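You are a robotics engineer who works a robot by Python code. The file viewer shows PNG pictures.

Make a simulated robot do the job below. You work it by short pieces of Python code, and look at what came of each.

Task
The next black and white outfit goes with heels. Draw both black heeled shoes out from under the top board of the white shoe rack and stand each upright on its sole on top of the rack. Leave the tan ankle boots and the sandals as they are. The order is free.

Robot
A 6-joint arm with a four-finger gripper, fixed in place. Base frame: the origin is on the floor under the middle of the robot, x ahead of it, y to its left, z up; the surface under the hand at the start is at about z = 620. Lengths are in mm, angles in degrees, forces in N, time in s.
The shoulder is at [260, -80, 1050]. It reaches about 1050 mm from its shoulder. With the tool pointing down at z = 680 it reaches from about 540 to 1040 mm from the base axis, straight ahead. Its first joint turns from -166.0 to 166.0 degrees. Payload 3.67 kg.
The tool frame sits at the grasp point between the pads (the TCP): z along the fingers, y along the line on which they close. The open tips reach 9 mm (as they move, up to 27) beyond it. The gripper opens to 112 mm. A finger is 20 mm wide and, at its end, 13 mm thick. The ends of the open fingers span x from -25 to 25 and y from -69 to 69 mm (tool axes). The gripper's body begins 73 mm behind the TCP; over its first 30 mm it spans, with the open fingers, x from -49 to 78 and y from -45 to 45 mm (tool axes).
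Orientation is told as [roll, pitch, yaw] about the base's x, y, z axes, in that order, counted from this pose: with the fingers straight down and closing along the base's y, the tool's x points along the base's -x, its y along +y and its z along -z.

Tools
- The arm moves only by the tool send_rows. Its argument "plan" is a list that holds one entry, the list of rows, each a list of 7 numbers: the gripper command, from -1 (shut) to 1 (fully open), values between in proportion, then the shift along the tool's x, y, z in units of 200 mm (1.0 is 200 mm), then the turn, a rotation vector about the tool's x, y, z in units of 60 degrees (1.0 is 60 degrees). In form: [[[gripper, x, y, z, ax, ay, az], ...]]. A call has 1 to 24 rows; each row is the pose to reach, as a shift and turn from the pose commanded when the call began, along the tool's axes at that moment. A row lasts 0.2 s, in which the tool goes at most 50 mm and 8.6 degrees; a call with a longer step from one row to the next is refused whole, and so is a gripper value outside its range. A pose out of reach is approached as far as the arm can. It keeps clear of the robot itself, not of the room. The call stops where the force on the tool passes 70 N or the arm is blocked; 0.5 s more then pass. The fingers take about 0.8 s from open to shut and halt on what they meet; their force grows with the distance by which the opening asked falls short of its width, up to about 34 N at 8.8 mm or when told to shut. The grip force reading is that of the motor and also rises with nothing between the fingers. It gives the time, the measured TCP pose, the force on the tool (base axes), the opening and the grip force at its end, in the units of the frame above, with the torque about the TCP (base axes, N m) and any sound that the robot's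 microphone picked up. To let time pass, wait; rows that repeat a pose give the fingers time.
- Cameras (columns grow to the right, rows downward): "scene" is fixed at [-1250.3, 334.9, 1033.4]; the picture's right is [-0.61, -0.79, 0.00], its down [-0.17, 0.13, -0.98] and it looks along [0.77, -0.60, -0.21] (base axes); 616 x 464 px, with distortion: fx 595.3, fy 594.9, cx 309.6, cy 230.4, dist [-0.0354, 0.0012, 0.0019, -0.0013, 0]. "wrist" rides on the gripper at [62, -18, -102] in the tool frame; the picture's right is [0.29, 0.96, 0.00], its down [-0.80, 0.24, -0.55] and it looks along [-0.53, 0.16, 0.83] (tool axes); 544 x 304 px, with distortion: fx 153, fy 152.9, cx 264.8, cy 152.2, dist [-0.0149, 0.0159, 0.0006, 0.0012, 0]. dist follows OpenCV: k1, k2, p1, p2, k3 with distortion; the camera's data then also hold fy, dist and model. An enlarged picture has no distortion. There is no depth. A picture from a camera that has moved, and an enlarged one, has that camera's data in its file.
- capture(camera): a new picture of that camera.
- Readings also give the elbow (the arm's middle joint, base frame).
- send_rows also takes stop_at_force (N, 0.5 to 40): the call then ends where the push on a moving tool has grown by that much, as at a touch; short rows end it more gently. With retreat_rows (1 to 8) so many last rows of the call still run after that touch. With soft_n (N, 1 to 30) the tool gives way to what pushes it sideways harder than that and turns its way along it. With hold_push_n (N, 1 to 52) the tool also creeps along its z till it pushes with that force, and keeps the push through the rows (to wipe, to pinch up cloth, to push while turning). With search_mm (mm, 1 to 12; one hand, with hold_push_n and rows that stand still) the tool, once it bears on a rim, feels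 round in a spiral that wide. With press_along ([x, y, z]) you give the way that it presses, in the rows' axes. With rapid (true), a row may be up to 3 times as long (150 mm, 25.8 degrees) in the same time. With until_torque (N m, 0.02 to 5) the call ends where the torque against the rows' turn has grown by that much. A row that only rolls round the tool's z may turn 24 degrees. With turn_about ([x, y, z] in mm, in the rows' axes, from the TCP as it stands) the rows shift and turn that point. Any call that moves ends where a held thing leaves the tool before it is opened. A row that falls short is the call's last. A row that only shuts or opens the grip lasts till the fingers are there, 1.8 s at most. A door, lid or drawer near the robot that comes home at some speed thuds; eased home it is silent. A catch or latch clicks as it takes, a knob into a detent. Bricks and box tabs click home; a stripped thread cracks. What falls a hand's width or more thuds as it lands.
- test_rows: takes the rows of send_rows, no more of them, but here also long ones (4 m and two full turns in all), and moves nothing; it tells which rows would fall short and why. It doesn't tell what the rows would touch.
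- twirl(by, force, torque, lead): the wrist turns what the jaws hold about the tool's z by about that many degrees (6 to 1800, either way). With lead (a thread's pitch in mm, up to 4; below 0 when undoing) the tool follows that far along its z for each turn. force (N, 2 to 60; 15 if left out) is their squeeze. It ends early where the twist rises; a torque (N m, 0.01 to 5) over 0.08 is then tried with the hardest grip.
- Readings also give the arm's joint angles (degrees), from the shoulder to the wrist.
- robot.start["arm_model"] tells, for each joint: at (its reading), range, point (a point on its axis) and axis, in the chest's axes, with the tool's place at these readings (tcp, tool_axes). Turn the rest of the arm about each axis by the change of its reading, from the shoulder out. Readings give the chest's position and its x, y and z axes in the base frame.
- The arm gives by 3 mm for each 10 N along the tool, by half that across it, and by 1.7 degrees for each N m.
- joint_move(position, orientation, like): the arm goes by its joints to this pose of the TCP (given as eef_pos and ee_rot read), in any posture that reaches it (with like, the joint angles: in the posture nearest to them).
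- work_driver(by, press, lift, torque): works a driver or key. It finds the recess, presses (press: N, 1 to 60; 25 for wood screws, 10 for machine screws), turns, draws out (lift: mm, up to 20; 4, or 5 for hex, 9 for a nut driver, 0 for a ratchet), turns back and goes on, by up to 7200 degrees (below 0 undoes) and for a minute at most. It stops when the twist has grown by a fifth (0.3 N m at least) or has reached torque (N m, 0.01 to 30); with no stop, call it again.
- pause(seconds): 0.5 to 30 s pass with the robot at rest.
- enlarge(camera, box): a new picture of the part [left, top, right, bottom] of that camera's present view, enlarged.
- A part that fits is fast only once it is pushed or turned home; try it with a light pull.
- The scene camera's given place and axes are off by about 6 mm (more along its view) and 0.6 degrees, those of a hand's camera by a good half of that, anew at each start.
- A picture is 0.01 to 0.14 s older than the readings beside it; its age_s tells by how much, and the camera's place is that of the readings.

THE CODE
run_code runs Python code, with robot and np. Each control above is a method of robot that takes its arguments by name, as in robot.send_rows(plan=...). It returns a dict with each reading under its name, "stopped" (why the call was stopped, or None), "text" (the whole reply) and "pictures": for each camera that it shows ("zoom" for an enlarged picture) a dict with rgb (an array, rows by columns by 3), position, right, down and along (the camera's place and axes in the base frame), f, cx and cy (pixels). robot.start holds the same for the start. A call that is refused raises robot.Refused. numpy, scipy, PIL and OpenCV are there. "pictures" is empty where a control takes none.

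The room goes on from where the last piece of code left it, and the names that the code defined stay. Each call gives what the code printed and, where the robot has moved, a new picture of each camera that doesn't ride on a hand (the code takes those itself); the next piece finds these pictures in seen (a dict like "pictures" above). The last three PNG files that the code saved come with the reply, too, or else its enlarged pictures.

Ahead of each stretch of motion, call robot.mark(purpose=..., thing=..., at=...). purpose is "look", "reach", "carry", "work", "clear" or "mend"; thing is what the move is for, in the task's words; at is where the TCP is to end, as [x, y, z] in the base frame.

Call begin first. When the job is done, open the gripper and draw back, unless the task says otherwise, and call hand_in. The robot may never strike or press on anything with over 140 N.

Request:
begin()

```text
The code runs in /workdir/runs/start0.
clock: 0.0
eef_pos: [-126.4, -574.5, 916.1]
ee_rot: [0.0, 0.0, 0.0]
force: [-0.9, 1.0, 0.2]
torque: [-0.04, 0.01, -0.01]
opening: 111.9
grip_force: 0.1
joint angles: [121.9, 39.4, 0.0, 88.0, 0.1, 52.6, -122.0]
elbow: [103.6, -334.4, 1352.2]
chest position: [260.5, -1.3, 1049.5]
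chest axes: [[1.0, -0.0002, -0.0006], [0.0002, 1.0, 0.0019], [0.0006, -0.0019, 1.0]]
at 0 s; pictures: scene
```

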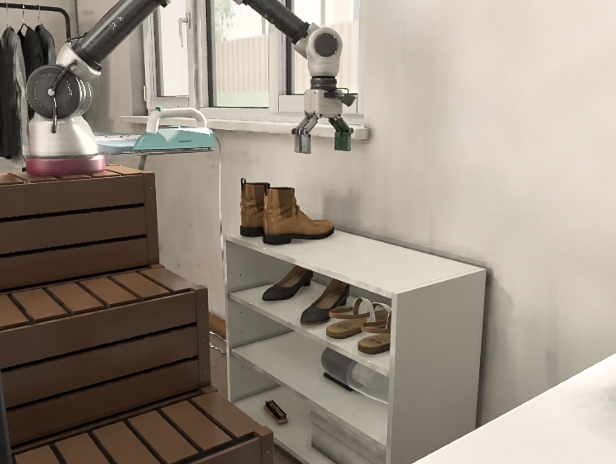

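```python
import numpy as np
from PIL import Image
print(robot.start.keys())
print(robot.start['text'])
print(robot.start['arm_model'])
p=robot.start['pictures']
for k,v in p.items(): print(k,{a:b for a,b in v.items() if a!='rgb'})
w=robot.capture(camera='wrist')
print(w.keys()); print({a:b for a,b in w['pictures']['wrist'].items() if a!='rgb'})
W0=w['pictures']['wrist']
Image.fromarray(W0['rgb']).resize((1632,912),Image.LANCZOS).save('w0.png')
z=robot.enlarge(camera='scene',box=[210,160,500,380])
Z0=z['pictures']['zoom'];print({a:b for a,b in Z0.items() if a!='rgb'},Z0['rgb'].shape)
Image.fromarray(Z0['rgb']).save('z0.png')
z=robot.enlarge(camera='scene',box=[250,250,370,340])
Z1=z['pictures']['zoom'];print({a:b for a,b in Z1.items() if a!='rgb'},Z1['rgb'].shape)
Image.fromarray(Z1['rgb']).save('z1.png')
```

```text
dict_keys(['stopped', 'text', 'clock', 'eef_pos', 'ee_rot', 'force', 'torque', 'opening', 'grip_force', 'joint angles', 'elbow', 'chest position', 'chest axes', 'pictures', 'arm_model'])
clock: 0.0
eef_pos: [-126.4, -574.5, 916.1]
ee_rot: [0.0, 0.0, 0.0]
force: [-0.9, 1.0, 0.2]
torque: [-0.04, 0.01, -0.01]
opening: 111.9
grip_force: 0.1
joint angles: [121.9, 39.4, 0.0, 88.0, 0.1, 52.6, -122.0]
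elbow: [103.6, -334.4, 1352.2]
chest position: [260.5, -1.3, 1049.5]
chest axes: [[1.0, -0.0002, -0.0006], [0.0002, 1.0, 0.0019], [0.0006, -0.0019, 1.0]]
{'at': [121.91, 39.41, 0.0, 87.99, 0.11, 52.55, -121.99], 'range': [[-164.0, 164.0], [-84.0, 118.0], [0.0, 0.0], [2.0, 147.0], [-164.0, 164.0], [-115.0, 115.0], [-172.0, 172.0]], 'point': [[-0.5, -78.3, -148.9], [-0.6, -78.0, 1.1], [-43.4, -146.4, 99.4], [-159.5, -332.2, 303.6], [-222.8, -434.1, 262.5], [-388.6, -570.3, 107.3], [-388.5, -570.5, 37.3]], 'axis': [[0.0006, -0.0019, -1.0], [0.8488, -0.5286, 0.0015], [0.0, 0.0, 0.0], [0.8488, -0.5286, 0.0015], [-0.4196, -0.6755, -0.6063], [0.8482, -0.5296, 0.003], [0.0014, -0.0034, -1.0]], 'slides': [False, False, False, False, False, False, False], 'tcp': [-388.3, -571.1, -129.2], 'tool_axes': [[-1.0, -0.0002, -0.0014], [-0.0002, 1.0, -0.0034], [0.0014, -0.0034, -1.0]]}
scene {'position': array([-1250.3,   334.9,  1033.4]), 'right': array([-0.615 , -0.7885,  0.    ]), 'down': array([-0.1692,  0.132 , -0.9767]), 'along': array([ 0.7701, -0.6007, -0.2146]), 'f': 595.3, 'cx': 309.6, 'cy': 230.4, 'fy': 594.9, 'dist': array([-0.0354,  0.0012,  0.0019, -0.0013,  0.    ]), 'model': 'radial', 'age_s': 0.023}
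wrist {'position': array([-189.2, -593. , 1018.3]), 'right': array([-0.2869,  0.958 ,  0.001 ]), 'down': array([0.7968, 0.238 , 0.5555]), 'along': array([ 0.5318,  0.1601, -0.8315]), 'f': 153.0, 'cx': 264.8, 'cy': 152.2, 'fy': 152.9, 'dist': array([-0.0149,  0.0159,  0.0006,  0.0012,  0.    ]), 'model': 'radial', 'age_s': 0.028}
dict_keys(['stopped', 'text', 'taken', 'pictures'])
{'position': array([-189.2, -593. , 1018.3]), 'right': array([-0.2869,  0.958 ,  0.001 ]), 'down': array([0.7968, 0.238 , 0.5555]), 'along': array([ 0.5318,  0.1601, -0.8315]), 'f': 153.0, 'cx': 264.8, 'cy': 152.2, 'fy': 152.9, 'dist': array([-0.0149,  0.0159,  0.0006,  0.0012,  0.    ]), 'model': 'radial', 'age_s': 0.028}
{'position': array([-1250.3,   334.9,  1033.4]), 'right': array([-0.615 , -0.7885,  0.    ]), 'down': array([-0.1692,  0.132 , -0.9767]), 'along': array([ 0.7701, -0.6007, -0.2146]), 'f': 1242.8, 'cx': 211.9, 'cy': 148.0, 'age_s': 0.023} (462, 616, 3)
{'position': array([-1250.3,   334.9,  1033.4]), 'right': array([-0.615 , -0.7885,  0.    ]), 'down': array([-0.1692,  0.132 , -0.9767]), 'along': array([ 0.7701, -0.6007, -0.2146]), 'f': 3051.8, 'cx': 305.6, 'cy': -100.7, 'age_s': 0.023} (462, 616, 3)
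at 0 s; pictures: w0.png, z0.png, z1.png
```

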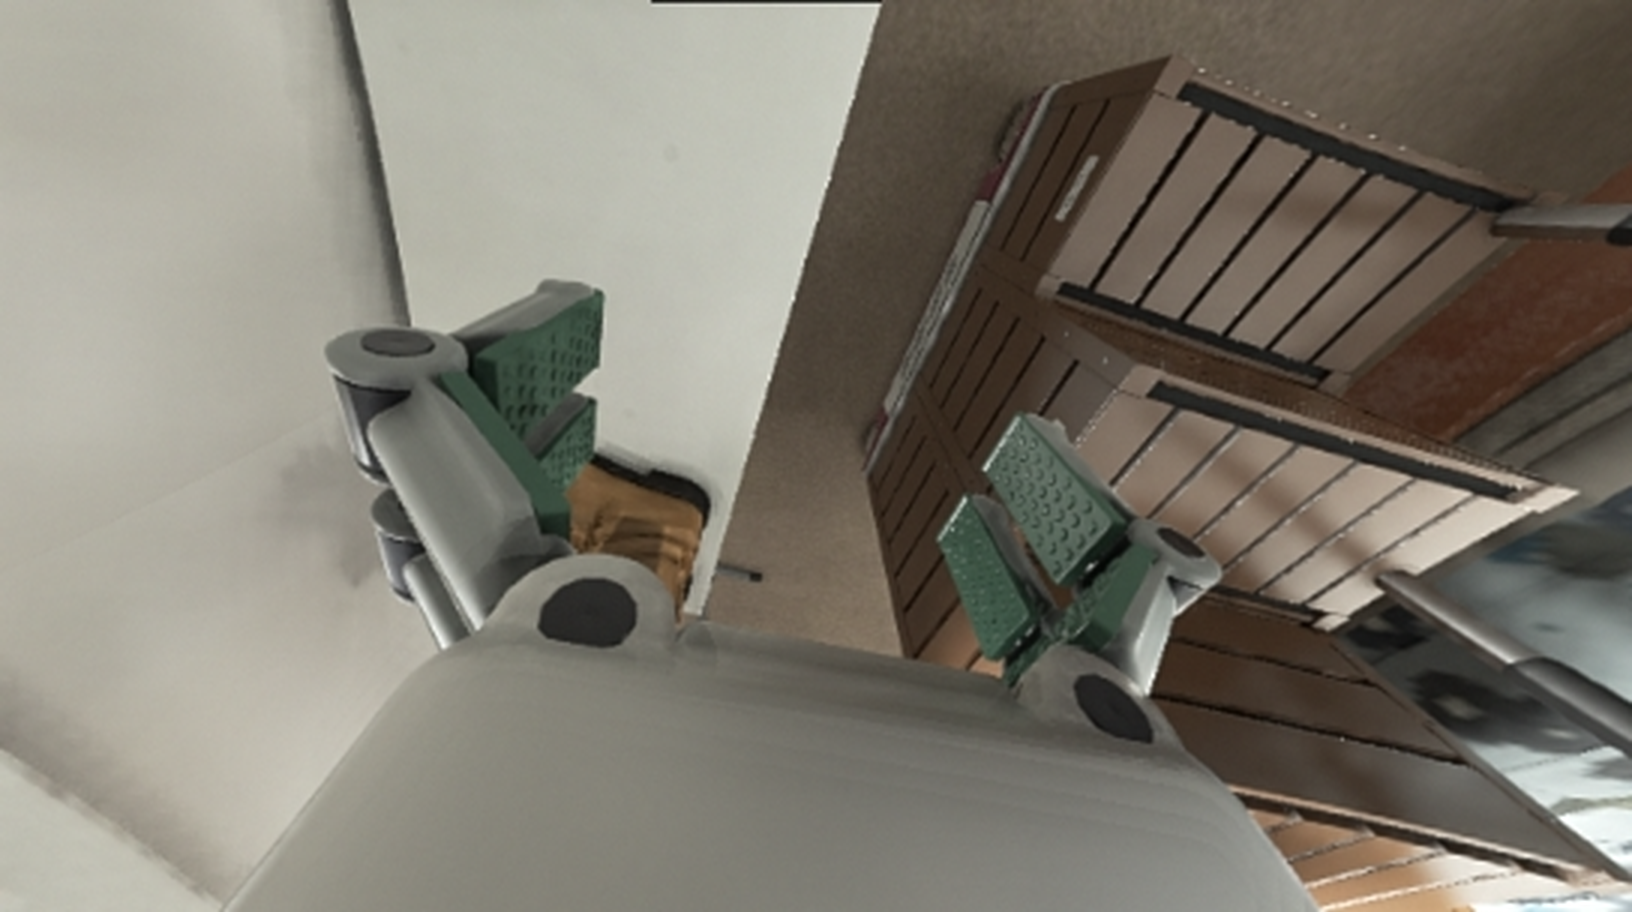

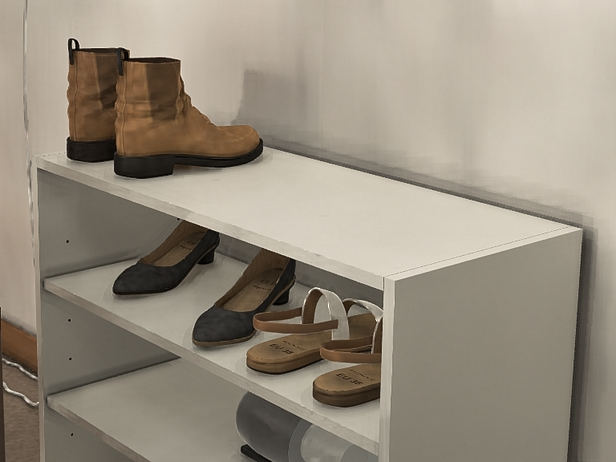

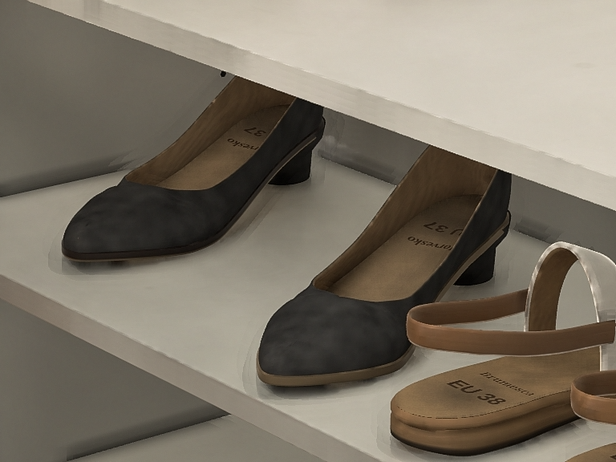

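```python
import cv2
from scipy.spatial.transform import Rotation as Rot
np.set_printoptions(precision=1,suppress=True)
def ray(P,u,v):
    if 'dist' in P and P.get('dist') is not None:
        K=np.array([[P['f'],0,P['cx']],[0,P.get('fy',P['f']),P['cy']],[0,0,1]])
        x,y=cv2.undistortPoints(np.array([[[u,v]]],float),K,np.array(P['dist'],float))[0,0]
    else: x,y=(u-P['cx'])/P['f'],(v-P['cy'])/P['f']
    d=np.array(P['right'])*x+np.array(P['down'])*y+np.array(P['along'])
    return np.array(P['position'],float),d/np.linalg.norm(d)
def hit(P,u,v,val,ax=2):
    o,d=ray(P,u,v); return o+d*(val-o[ax])/d[ax]
def proj(P,X):
    X=np.atleast_2d(np.array(X,float))-np.array(P['position'])
    c=np.stack([X@np.array(P['right']),X@np.array(P['down']),X@np.array(P['along'])],1)
    K=np.array([[P['f'],0,P['cx']],[0,P.get('fy',P['f']),P['cy']],[0,0,1]])
    d=np.array(P['dist'],float) if 'dist' in P else np.zeros(5)
    return cv2.projectPoints(c,np.zeros(3),np.zeros(3),K,d)[0][:,0]
def tri(obs):
    A=np.zeros((3,3));b=np.zeros(3)
    for P,u,v in obs:
        o,d=ray(P,u,v);M=np.eye(3)-np.outer(d,d);A+=M;b+=M@o
    X=np.linalg.solve(A,b)
    return X,[np.linalg.norm(np.cross(X-ray(P,u,v)[0],ray(P,u,v)[1])) for P,u,v in obs]
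for n,uv in dict(FL=(36,155),FR=(395,281),FRi=(384,277),BR=(582,229),Bmid=(264,147)).items():
    print(n,hit(Z0,*uv,620))
for uv in [(882,3),(705,615),(800,290),(350,5),(410,325),(652,2)]:
    print(uv,hit(W0,(uv[0]+.5)/3-.5,(uv[1]+.5)/3-.5,620))
def zoom(cam,box,name,s=2):
    z=robot.enlarge(camera=cam,box=box)['pictures']['zoom']
    im=Image.fromarray(z['rgb']); im.resize((im.width*s,im.height*s),Image.LANCZOS).save(name)
    z=dict(z); z['f']=z['f']*s; z['cx']=(z['cx']+.5)*s-.5; z['cy']=(z['cy']+.5)*s-.5
    return z
Za=zoom('scene',[215,215,335,305],'za.png')
Zb=zoom('scene',[330,270,450,360],'zb.png')
Zc=zoom('scene',[130,240,430,464],'zc.png')
```

```text
FL [ 357.8 -582.3  620. ]
FR [-393.5 -575.5  620. ]
FRi [-377.2 -575.9  620. ]
BR [-394.7 -893.6  620. ]
Bmid [ 189.1 -890.6  620. ]
(882, 3) [-279.  -563.1  620. ]
(705, 615) [ 346.9 -560.3  620. ]
(800, 290) [ -97.9 -561.3  620. ]
(350, 5) [-179.  -878.3  620. ]
(410, 325) [  28.1 -880.6  620. ]
(652, 2) [-238.1 -701.4  620. ]
at 0 s; pictures: za.png, zb.png, zc.png
```

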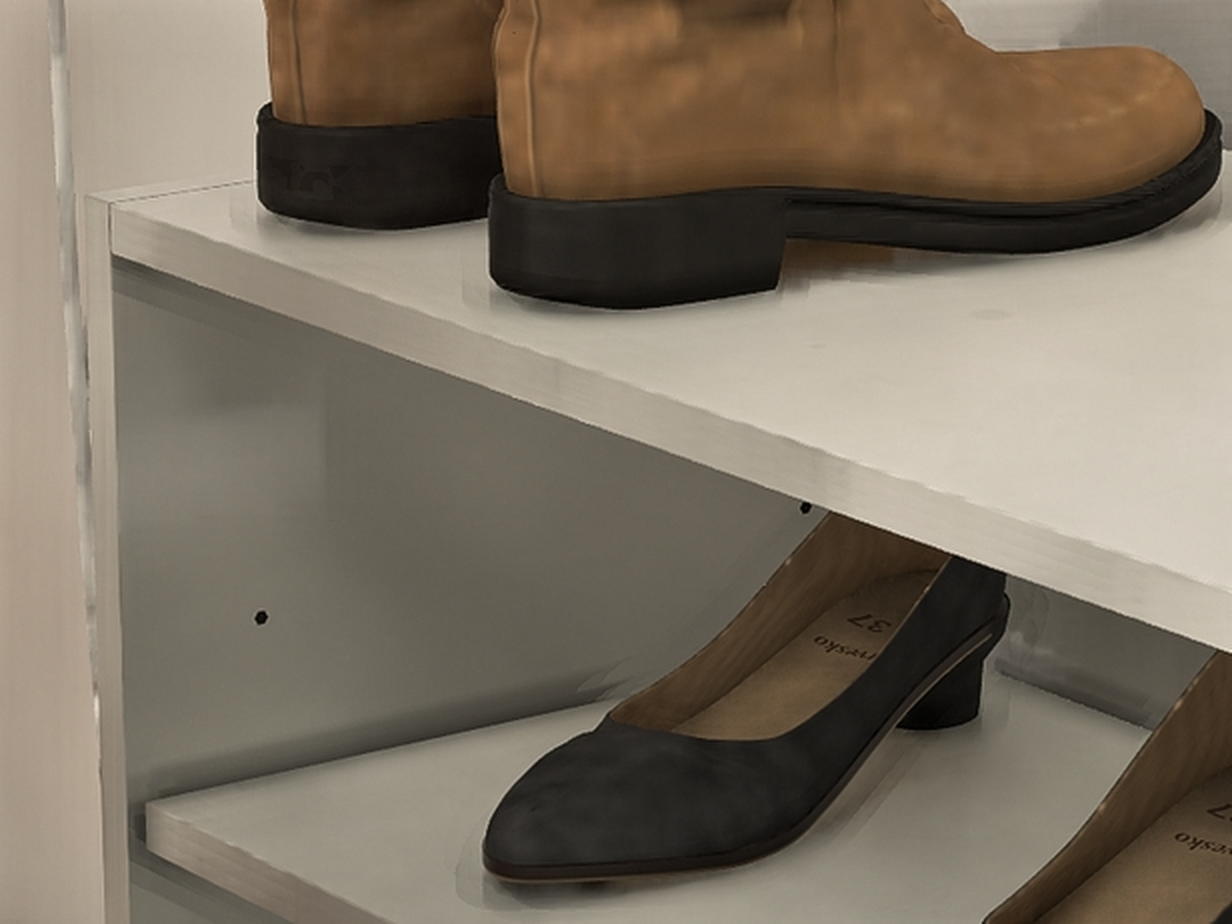

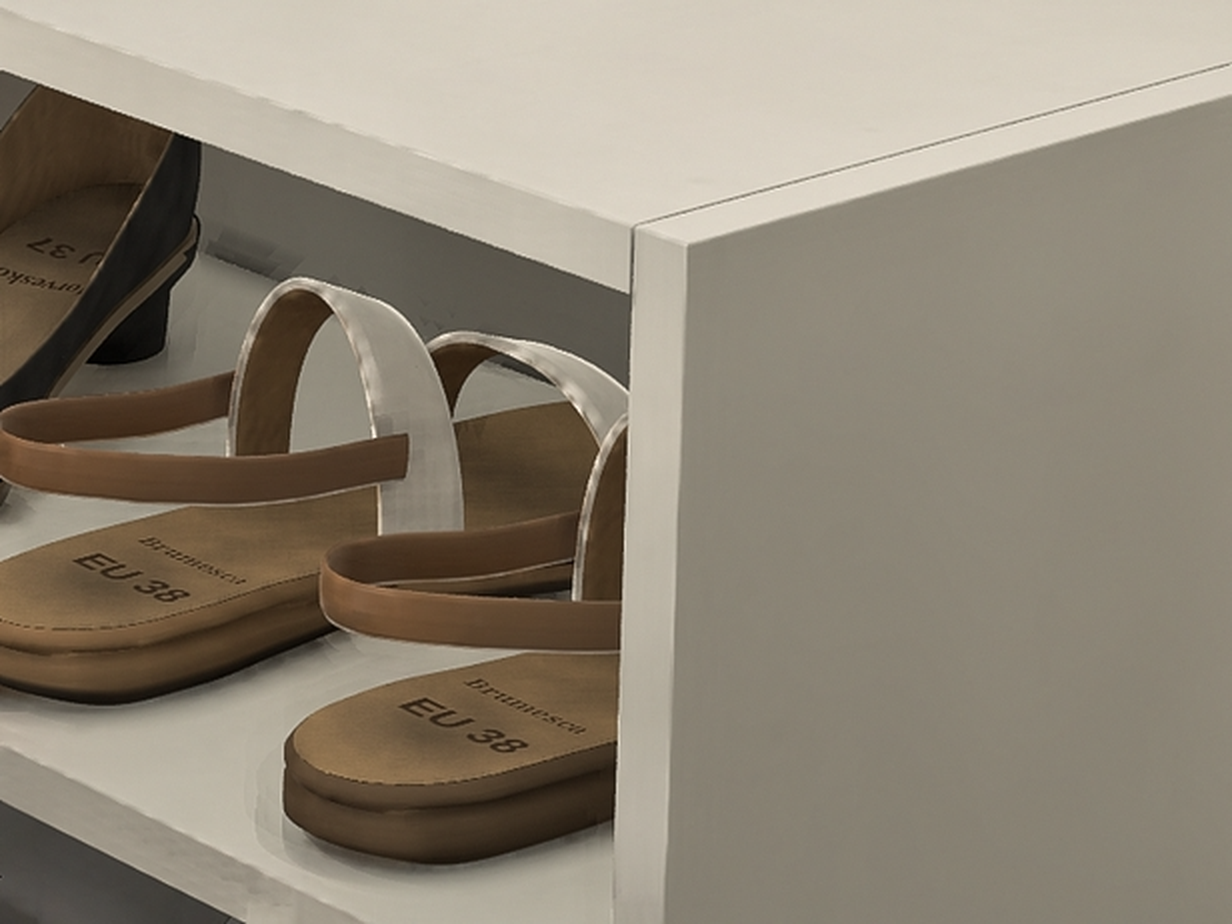

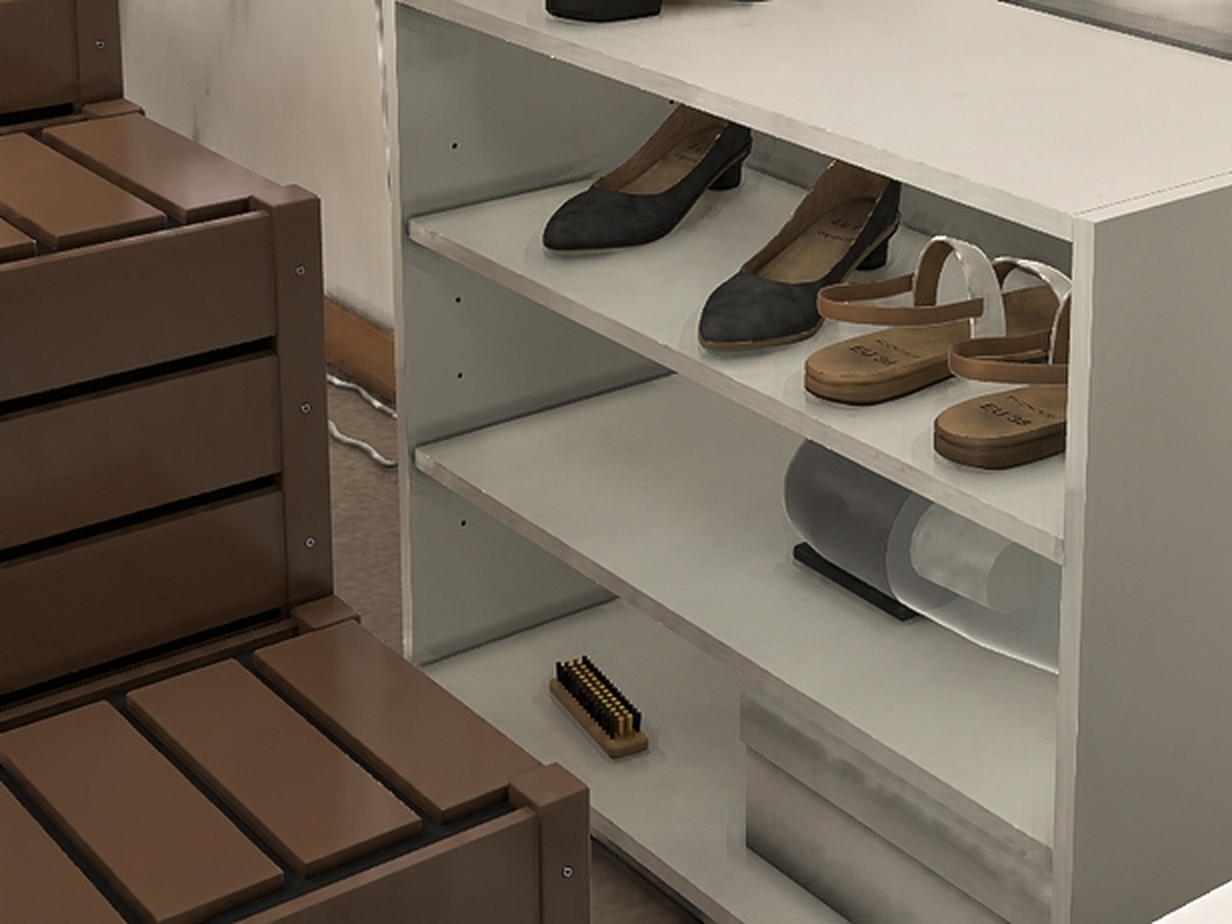

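```python
def w3(u,v): return ((u+.5)/3-.5,(v+.5)/3-.5)
S0=robot.start['pictures']['scene']
# crate corners
print('low step corner',tri([(W0,*w3(1172,57)),(Zc,588,785)]))
print('mid step corner',tri([(W0,*w3(1137,367)),(Zc,320,198)]))
print('rack FL',tri([(W0,*w3(705,615)),(Za,88,195)]))
for yf in (-562,-570,-578):
    print(yf,'top',hit(Za,110,203,yf,1),'under',hit(Za,112,252,yf,1),'shelf',hit(Za,147,806,yf-4,1),'shelfR',hit(Zc,1060,543,yf-4,1),'topR',hit(Zb,634,226,yf,1),'underR',hit(Zb,632,293,yf,1))
Wa=zoom('wrist',[240,0,544,228],'wa.png')
Zd=zoom('scene',[0,130,300,355],'zd.png')
Ze=zoom('scene',[270,60,390,160],'ze.png')
```

```text
low step corner (array([-374.9, -252.4,  400.8]), [np.float64(3.900612003026871), np.float64(3.900612003026805)])
mid step corner (array([-124.8, -255.5,  630.9]), [np.float64(2.474092784720575), np.float64(2.474092784720597)])
rack FL (array([ 335. , -561.7,  627.3]), [np.float64(1.3621787489357176), np.float64(1.362178748935565)])
-562 top [ 320.5 -562.   626.5] under [ 320.3 -562.   611.4] shelf [ 316.3 -566.   436.6] shelfR [-383.8 -566.   435.1] topR [-390.5 -562.   626.5] underR [-390.5 -562.   611.6]
-570 top [ 334.6 -570.   622.8] under [ 334.3 -570.   607.6] shelf [ 330.3 -574.   431.3] shelfR [-376.1 -574.   429.8] topR [-382.8 -570.   622.8] underR [-382.8 -570.   607.8]
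-578 top [ 348.6 -578.   619.2] under [ 348.3 -578.   603.8] shelf [ 344.2 -582.   426. ] shelfR [-368.4 -582.   424.5] topR [-375.1 -578.   619.2] underR [-375.2 -578.   604. ]
at 0 s; pictures: wa.png, zd.png, ze.png
```

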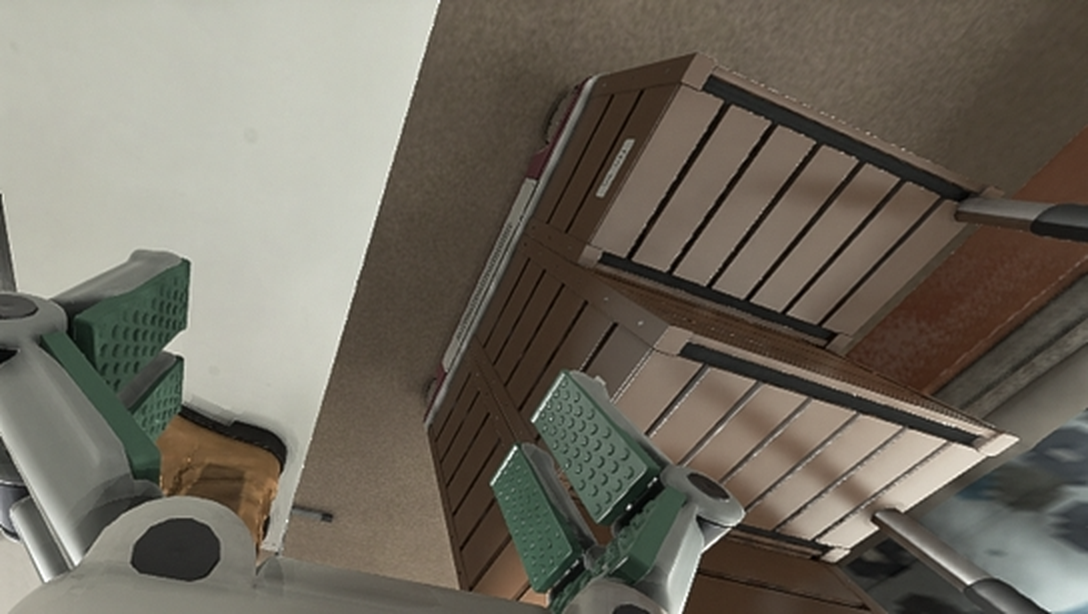

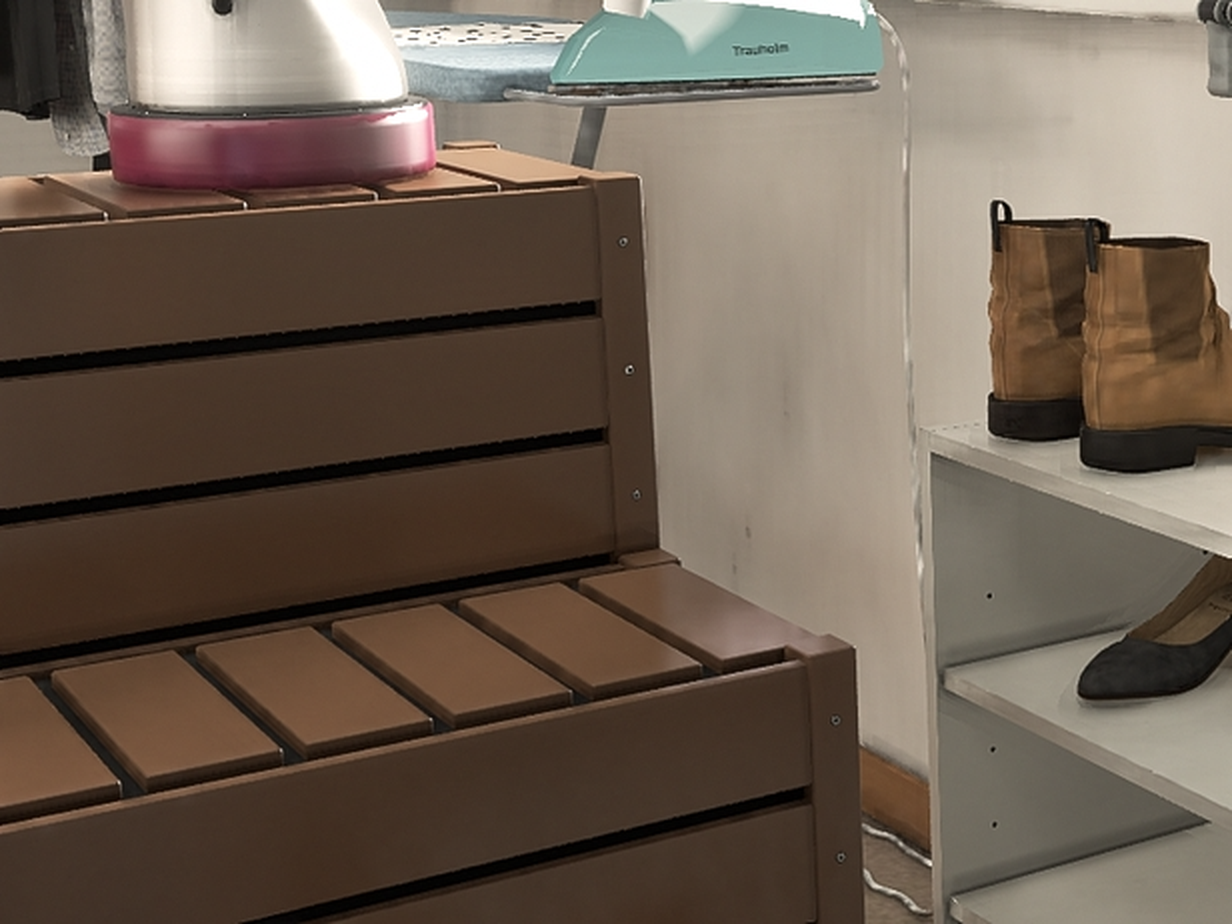

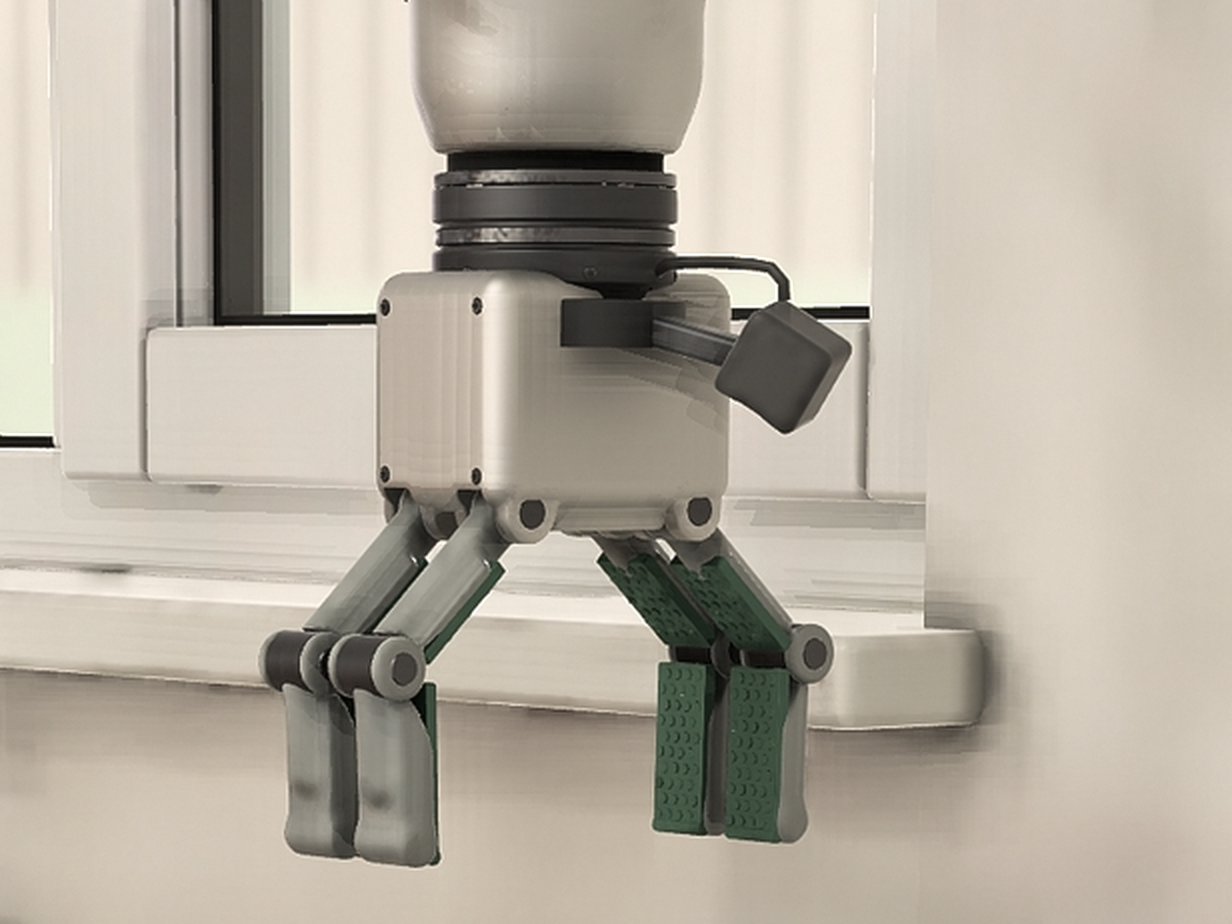

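```python
T=np.array(robot.start['eef_pos'])
for d in [(-25,56,-9),(25,69,-9),(-25,69,-9),(-25,-56,-9),(25,-56,-9),(-25,-69,-9)]:
    print(d,proj(Ze,T+d))
print('cam',proj(Ze,W0['position']))
zs=435
for n,uv,z in [('A tip',(63,252),zs+10),('A heel bottom near',(290,184),zs),('A heel right',(310,178),zs),('A ball right',(205,250),zs+3),('A throat',(175,190),zs+38),('A throat far',(122,182),zs+38),
    ('B tip',(262,378),zs+10),('B heel bottom',(472,285),zs),('B heel right',(494,277),zs),('B ball right',(405,365),zs+3),('B throat',(345,298),zs+38),('sandal heel',(392,435),zs),('sandal heel2',(450,455),zs)]:
    print(n,hit(Z1,*uv,z))
for n,uv in [('boot heel',(490,280)),('boot heel2',(630,308)),('boot3',(778,290)),('boot4',(1060,252))]:
    print(n,hit(Za,*uv,626))
Zf=zoom('scene',[255,255,325,310],'zf.png')
Zg=zoom('scene',[292,272,362,330],'zg.png')
Zh=zoom('scene',[0,0,400,200],'zh.png')
```

```text
(-25, 56, -9) [[416.6 880.9]]
(25, 69, -9) [[259.2 869.9]]
(-25, 69, -9) [[376.  883.8]]
(-25, -56, -9) [[748.2 857.4]]
(25, -56, -9) [[627.7 844.9]]
(-25, -69, -9) [[784.7 854.8]]
cam [[740.8 433.8]]
A tip [ 186.1 -604.4  445. ]
A heel bottom near [ 232.3 -808.9  435. ]
A heel right [ 234.4 -826.8  435. ]
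A ball right [ 154.1 -684.4  438. ]
A throat [ 171.1 -675.   473. ]
A throat far [ 203.5 -658.9  473. ]
B tip [ -46.7 -574.9  445. ]
B heel bottom [  15.7 -775.   435. ]
B heel right [  18.3 -794.3  435. ]
B ball right [ -64.5 -657.7  438. ]
B throat [ -38.4 -637.3  473. ]
sandal heel [-129.6 -594.9  435. ]
sandal heel2 [-167.4 -601.3  435. ]
boot heel [ 169.1 -598.3  626. ]
boot heel2 [ 117.  -610.6  626. ]
boot3 [ 108.8 -655.9  626. ]
boot4 [  96.2 -748.3  626. ]
at 0 s; pictures: zf.png, zg.png, zh.png
```

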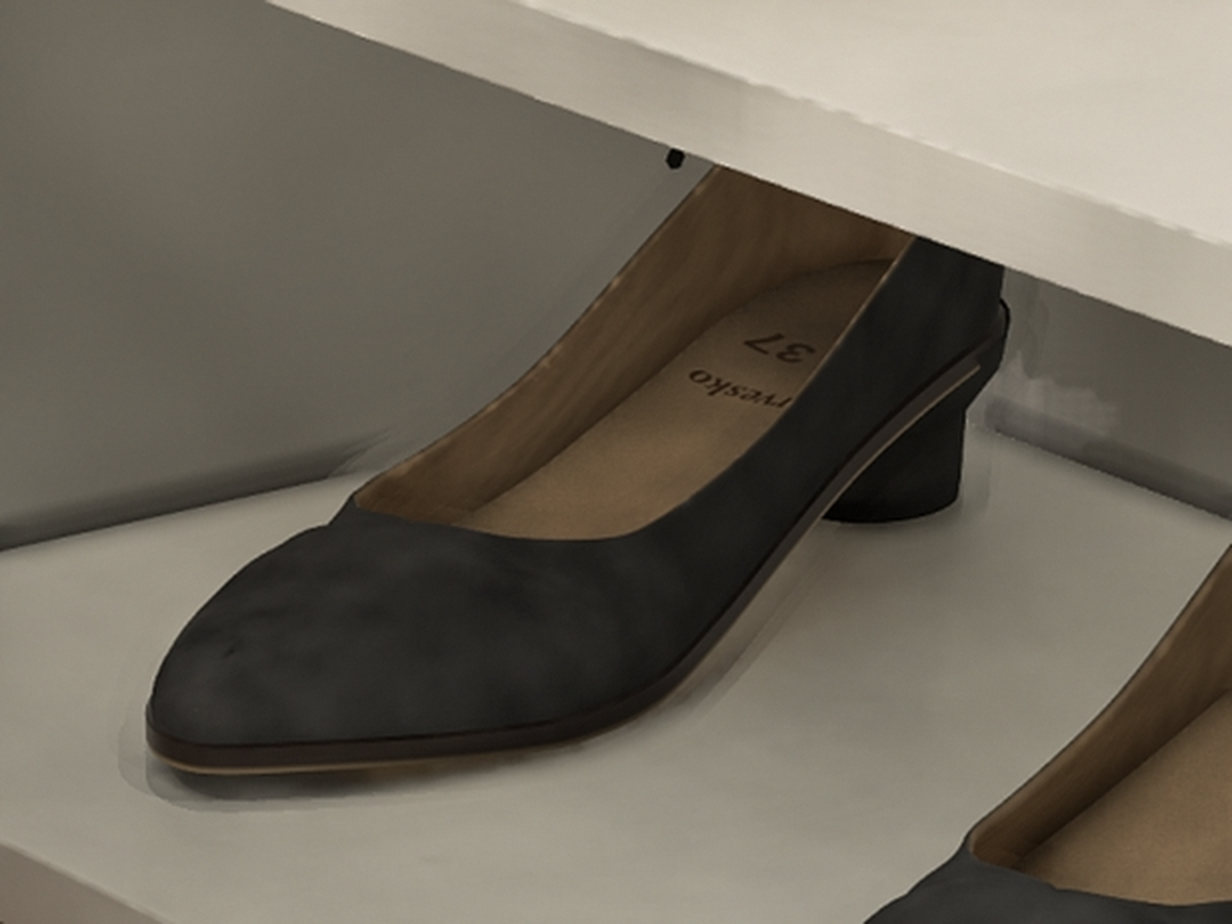

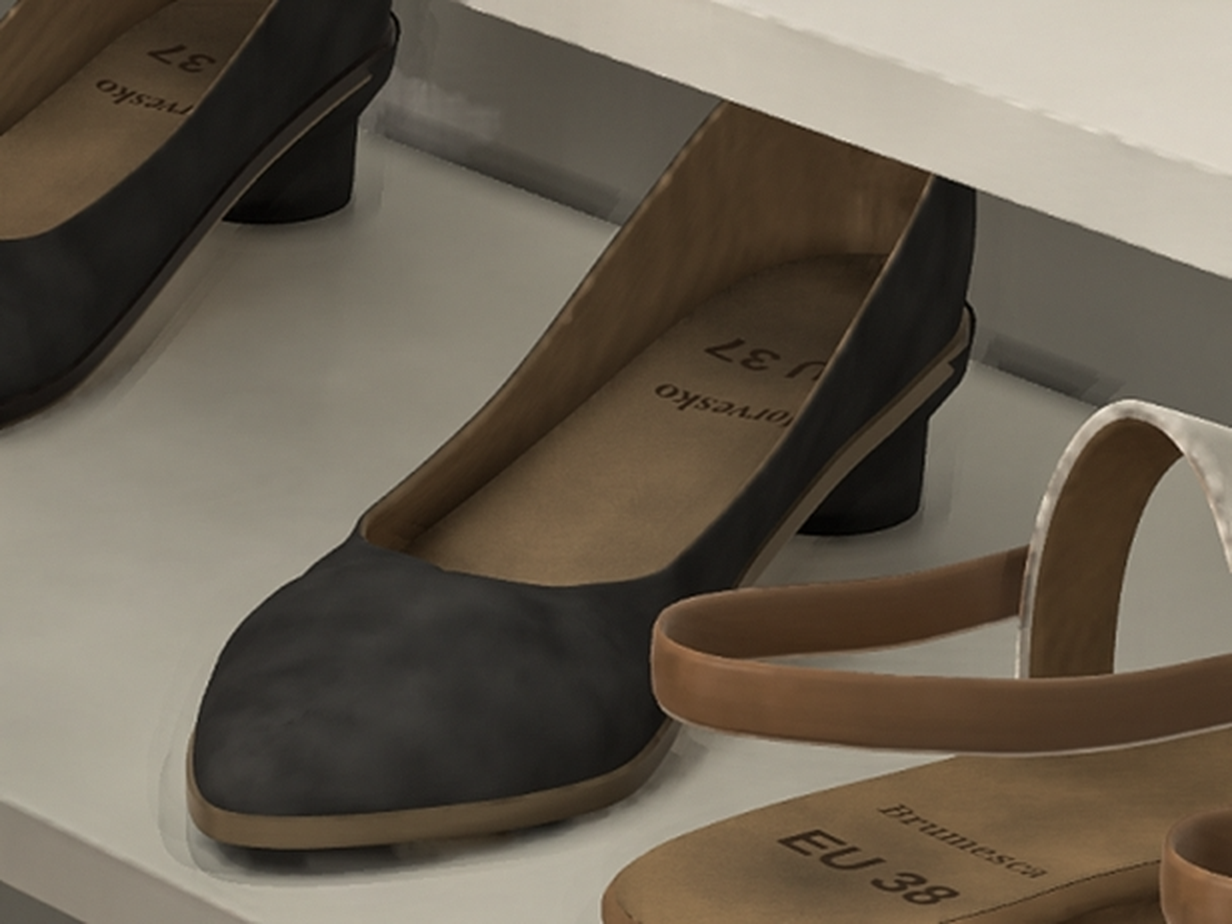

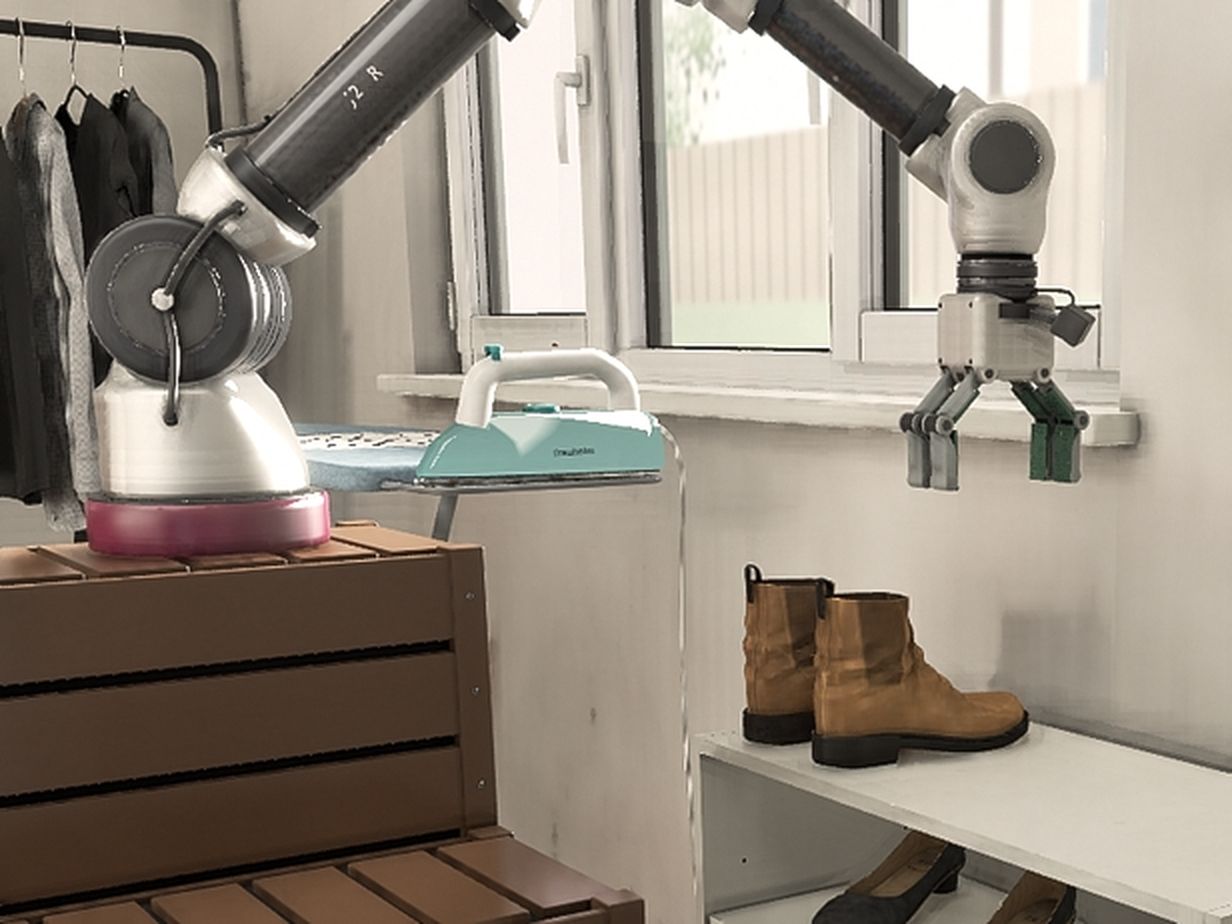

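```python
from scipy.optimize import least_squares
AM=robot.start['arm_model']
CP=np.array(robot.start['chest position']); CA=np.array(robot.start['chest axes']).T
q0=np.array(AM['at']); RNG=np.array(AM['range'])
PT=np.array(AM['point']); AX=np.array(AM['axis'])
TA=np.array(AM['tool_axes']).T
def fk(q,full=False):
    R=np.eye(3);t=np.zeros(3);pts=[];Rs=[]
    for i in range(7):
        pts.append(CP+CA@(R@PT[i]+t))
        if np.linalg.norm(AX[i])>0:
            Ri=Rot.from_rotvec(AX[i]/np.linalg.norm(AX[i])*np.radians(q[i]-q0[i])).as_matrix()
            t=t+R@(PT[i]-Ri@PT[i]);R=R@Ri
        Rs.append(CA@R)
    p=CP+CA@(R@np.array(AM['tcp'])+t);Rt=CA@R@TA
    return (p,Rt,np.array(pts),Rs) if full else (p,Rt)
R0=np.diag([-1.,1,-1])
def rpy2R(r): return Rot.from_euler('xyz',r,degrees=True).as_matrix()@R0
def R2rpy(R): return Rot.from_matrix(R@R0.T).as_euler('xyz',degrees=True)
IDX=[0,1,3,4,5,6]
def ik(p,R,qs):
    def f(x):
        q=np.zeros(7);q[IDX]=x;pp,RR=fk(q)
        return np.r_[pp-p,200*Rot.from_matrix(RR@R.T).as_rotvec()]
    s=least_squares(f,np.array(qs,float)[IDX],method='lm');q=np.zeros(7);q[IDX]=s.x
    return q,np.linalg.norm(s.fun)
def Rg(psi,th,up=True):
    a,b=np.radians(psi),np.radians(th)
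    z=np.array([np.sin(a)*np.cos(b),-np.cos(a)*np.cos(b),-np.sin(b)])
    x=np.array([np.sin(a)*np.sin(b),-np.cos(a)*np.sin(b),np.cos(b)])*(1 if up else -1)
    return np.stack([x,np.cross(z,x),z],1)
print(fk(q0))
wrap=lambda q:(q+180)%360-180
for name,p,psi,th in [('B',(-15,-670,466),17,32),('Bout',(-130,-440,490),60,32),('A',(205,-695,466),15,28),('Aout',(60,-440,490),65,28),('topB',(-180,-680,655),17,32),('topA',(-40,-680,655),15,28),('top0',(-180,-680,655),0,32)]:
  for up in (True,False):
    for s in ([120,100,0,60,-110,50,0],[120,100,0,60,70,-50,180]):
        q,e=ik(np.array(p,float),Rg(psi,th,up),s); P=fk(q,True)[2]
        print(name,up,wrap(q),round(e,2),'elbow',P[3],'wrist',P[5])
```

```text
(array([-128. , -572.1,  919.4]), array([[-1., -0.,  0.],
       [ 0.,  1., -0.],
       [-0., -0., -1.]]))
B True [132.1  97.8   0.   62.1 107.3  49.7  22.8] 0.0 elbow [ -18.5 -386.6  953.2] wrist [ -73.7 -478.2  591.3]
B True [ 125.3   96.1    0.    83.   -52.8  -57.5 -179.1] 0.0 elbow [  18.7 -419.9  965.8] wrist [ -73.7 -478.2  591.3]
B False [125.3  96.1   0.   83.  -52.7 -57.5   0.8] 0.0 elbow [  18.7 -420.   965.8] wrist [ -73.6 -478.2  591.4]
B False [ 132.1   97.8    0.    62.1  107.3   49.7 -157.2] 0.0 elbow [ -18.4 -386.7  953.3] wrist [ -73.6 -478.2  591.3]
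Bout True [150.9 101.6   0.   42.5  47.6  80.   30.8] 0.0 elbow [ -96.1 -277.3  926.1] wrist [-303.8 -339.8  615.3]
Bout True [ 159.8   99.5    0.    61.1 -136.6  -71.4 -164.4] 0.0 elbow [-126.5 -221.1  941. ] wrist [-303.7 -339.7  615.3]
Bout False [ 159.8   99.5    0.    61.2 -136.6  -71.4   15.6] 0.0 elbow [-126.5 -221.2  941.1] wrist [-303.6 -339.7  615.4]
Bout False [ 150.9  101.6    0.    42.5   47.6   80.  -149.3] 0.0 elbow [ -96.1 -277.3  926.2] wrist [-303.7 -339.7  615.3]
A True [112.1  97.8   0.   80.3 142.3  60.5   1.3] 0.0 elbow [ 104.  -463.4  952.8] wrist [ 150.9 -493.3  577. ]
A True [ 96.   97.1   0.   91.4 -19.7 -69.9 176.8] 0.0 elbow [ 216.2 -492.8  958.2] wrist [ 150.9 -493.3  577. ]
A False [ 96.   97.1   0.   91.4 -19.7 -69.9  -3.2] 0.0 elbow [ 216.3 -492.8  958.3] wrist [ 151.  -493.3  577.1]
A False [ 112.1   97.8    0.    80.3  142.3   60.5 -178.7] 0.0 elbow [ 104.1 -463.5  952.9] wrist [ 151.  -493.3  577. ]
Aout True [140.8  95.    0.   73.6  59.5  67.4  11.1] 0.0 elbow [ -64.6 -344.1  973.4] wrist [-129.3 -351.8  601. ]
Aout True [ 149.3   93.3    0.    93.7 -120.9  -58.2  173.2] 0.0 elbow [-102.1 -294.3  986.3] wrist [-129.3 -351.8  601. ]
Aout False [ 149.3   93.2    0.    93.8 -120.9  -58.2   -6.8] 0.0 elbow [-102.1 -294.3  986.4] wrist [-129.2 -351.7  601.1]
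Aout False [ 140.8   95.     0.    73.7   59.5   67.4 -169. ] 0.0 elbow [ -64.6 -344.1  973.5] wrist [-129.2 -351.7  601. ]
topB True [139.9  79.8   0.   60.1  83.6  51.7  49. ] 0.0 elbow [ -65.  -352.3 1086.2] wrist [-238.7 -488.2  780.3]
topB True [ 139.5   77.6    0.    83.8  -78.9  -52.4 -158.4] 0.0 elbow [ -61.4 -354.  1102.4] wrist [-238.6 -488.2  780.3]
topB False [139.4  77.6   0.   83.8 -78.9 -52.4  21.6] 0.0 elbow [ -61.4 -354.  1102.5] wrist [-238.6 -488.2  780.4]
topB False [ 139.9   79.8    0.    60.1   83.6   51.7 -131. ] 0.0 elbow [ -65.  -352.3 1086.3] wrist [-238.6 -488.2  780.3]
topA True [133.9  74.5   0.   84.1 108.5  52.9  23.1] 0.0 elbow [ -31.  -381.2 1125.3] wrist [ -94.1 -478.3  766. ]
topA True [ 127.2   72.9    0.   104.1  -53.5  -60.2 -177.3] 0.0 elbow [   7.9 -411.6 1136.6] wrist [ -94.1 -478.3  766. ]
topA False [127.1  72.9   0.  104.1 -53.5 -60.2   2.7] 0.0 elbow [   7.9 -411.7 1136.7] wrist [ -94.  -478.3  766.1]
topA False [ 133.9   74.5    0.    84.1  108.5   52.9 -156.9] 0.0 elbow [ -31.  -381.2 1125.3] wrist [ -94.  -478.3  766. ]
top0 True [139.6  75.9   0.   72.8 106.7  42.4  36. ] 0.0 elbow [ -60.8 -352.  1114.9] wrist [-180.1 -479.4  780.3]
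top0 True [ 133.5   74.3    0.    92.9  -50.4  -49.2 -168.4] 0.0 elbow [ -28.5 -383.4 1126.4] wrist [-180.  -479.4  780.3]
top0 False [133.5  74.3   0.   92.9 -50.4 -49.2  11.6] 0.0 elbow [ -28.4 -383.4 1126.5] wrist [-179.9 -479.5  780.4]
top0 False [ 139.6   75.9    0.    72.8  106.7   42.4 -144. ] 0.0 elbow [ -60.8 -352.  1115. ] wrist [-180.  -479.4  780.3]
at 0 s; pictures: none, as the robot has not moved
```

```python
from PIL import ImageDraw
Zi=zoom('scene',[240,0,400,120],'zi.png')
Zj=zoom('scene',[20,0,260,180],'zj.png')
p,Rt,P,Rs=fk(q0,True)
off=T-p
ax6=Rs[4]@AX[5]
print(P+off,ax6)
print(Zi['f'],proj(Zi,[P[5]+off,P[5]+off+69*ax6,P[5]+off-40*ax6,P[4]+off,P[6]+off]))
print((P[5]-Zi['position'])@Zi['along'])
```

```text
[[ 261.5  -81.7  897.1]
 [ 261.5  -81.7 1047.1]
 [ 218.7 -150.3 1145.3]
 [ 102.7 -336.5 1349.2]
 [  39.4 -438.3 1308. ]
 [-126.6 -574.1 1152.6]
 [-126.5 -574.2 1082.6]] [ 0.8 -0.5  0. ]
4512.4 [[ 619.1  374.8]
 [ 593.   392.8]
 [ 635.5  363.6]
 [ -56.5 -134.7]
 [ 618.3  610. ]]
1382.479147723
at 0 s; pictures: zi.png, zj.png
```

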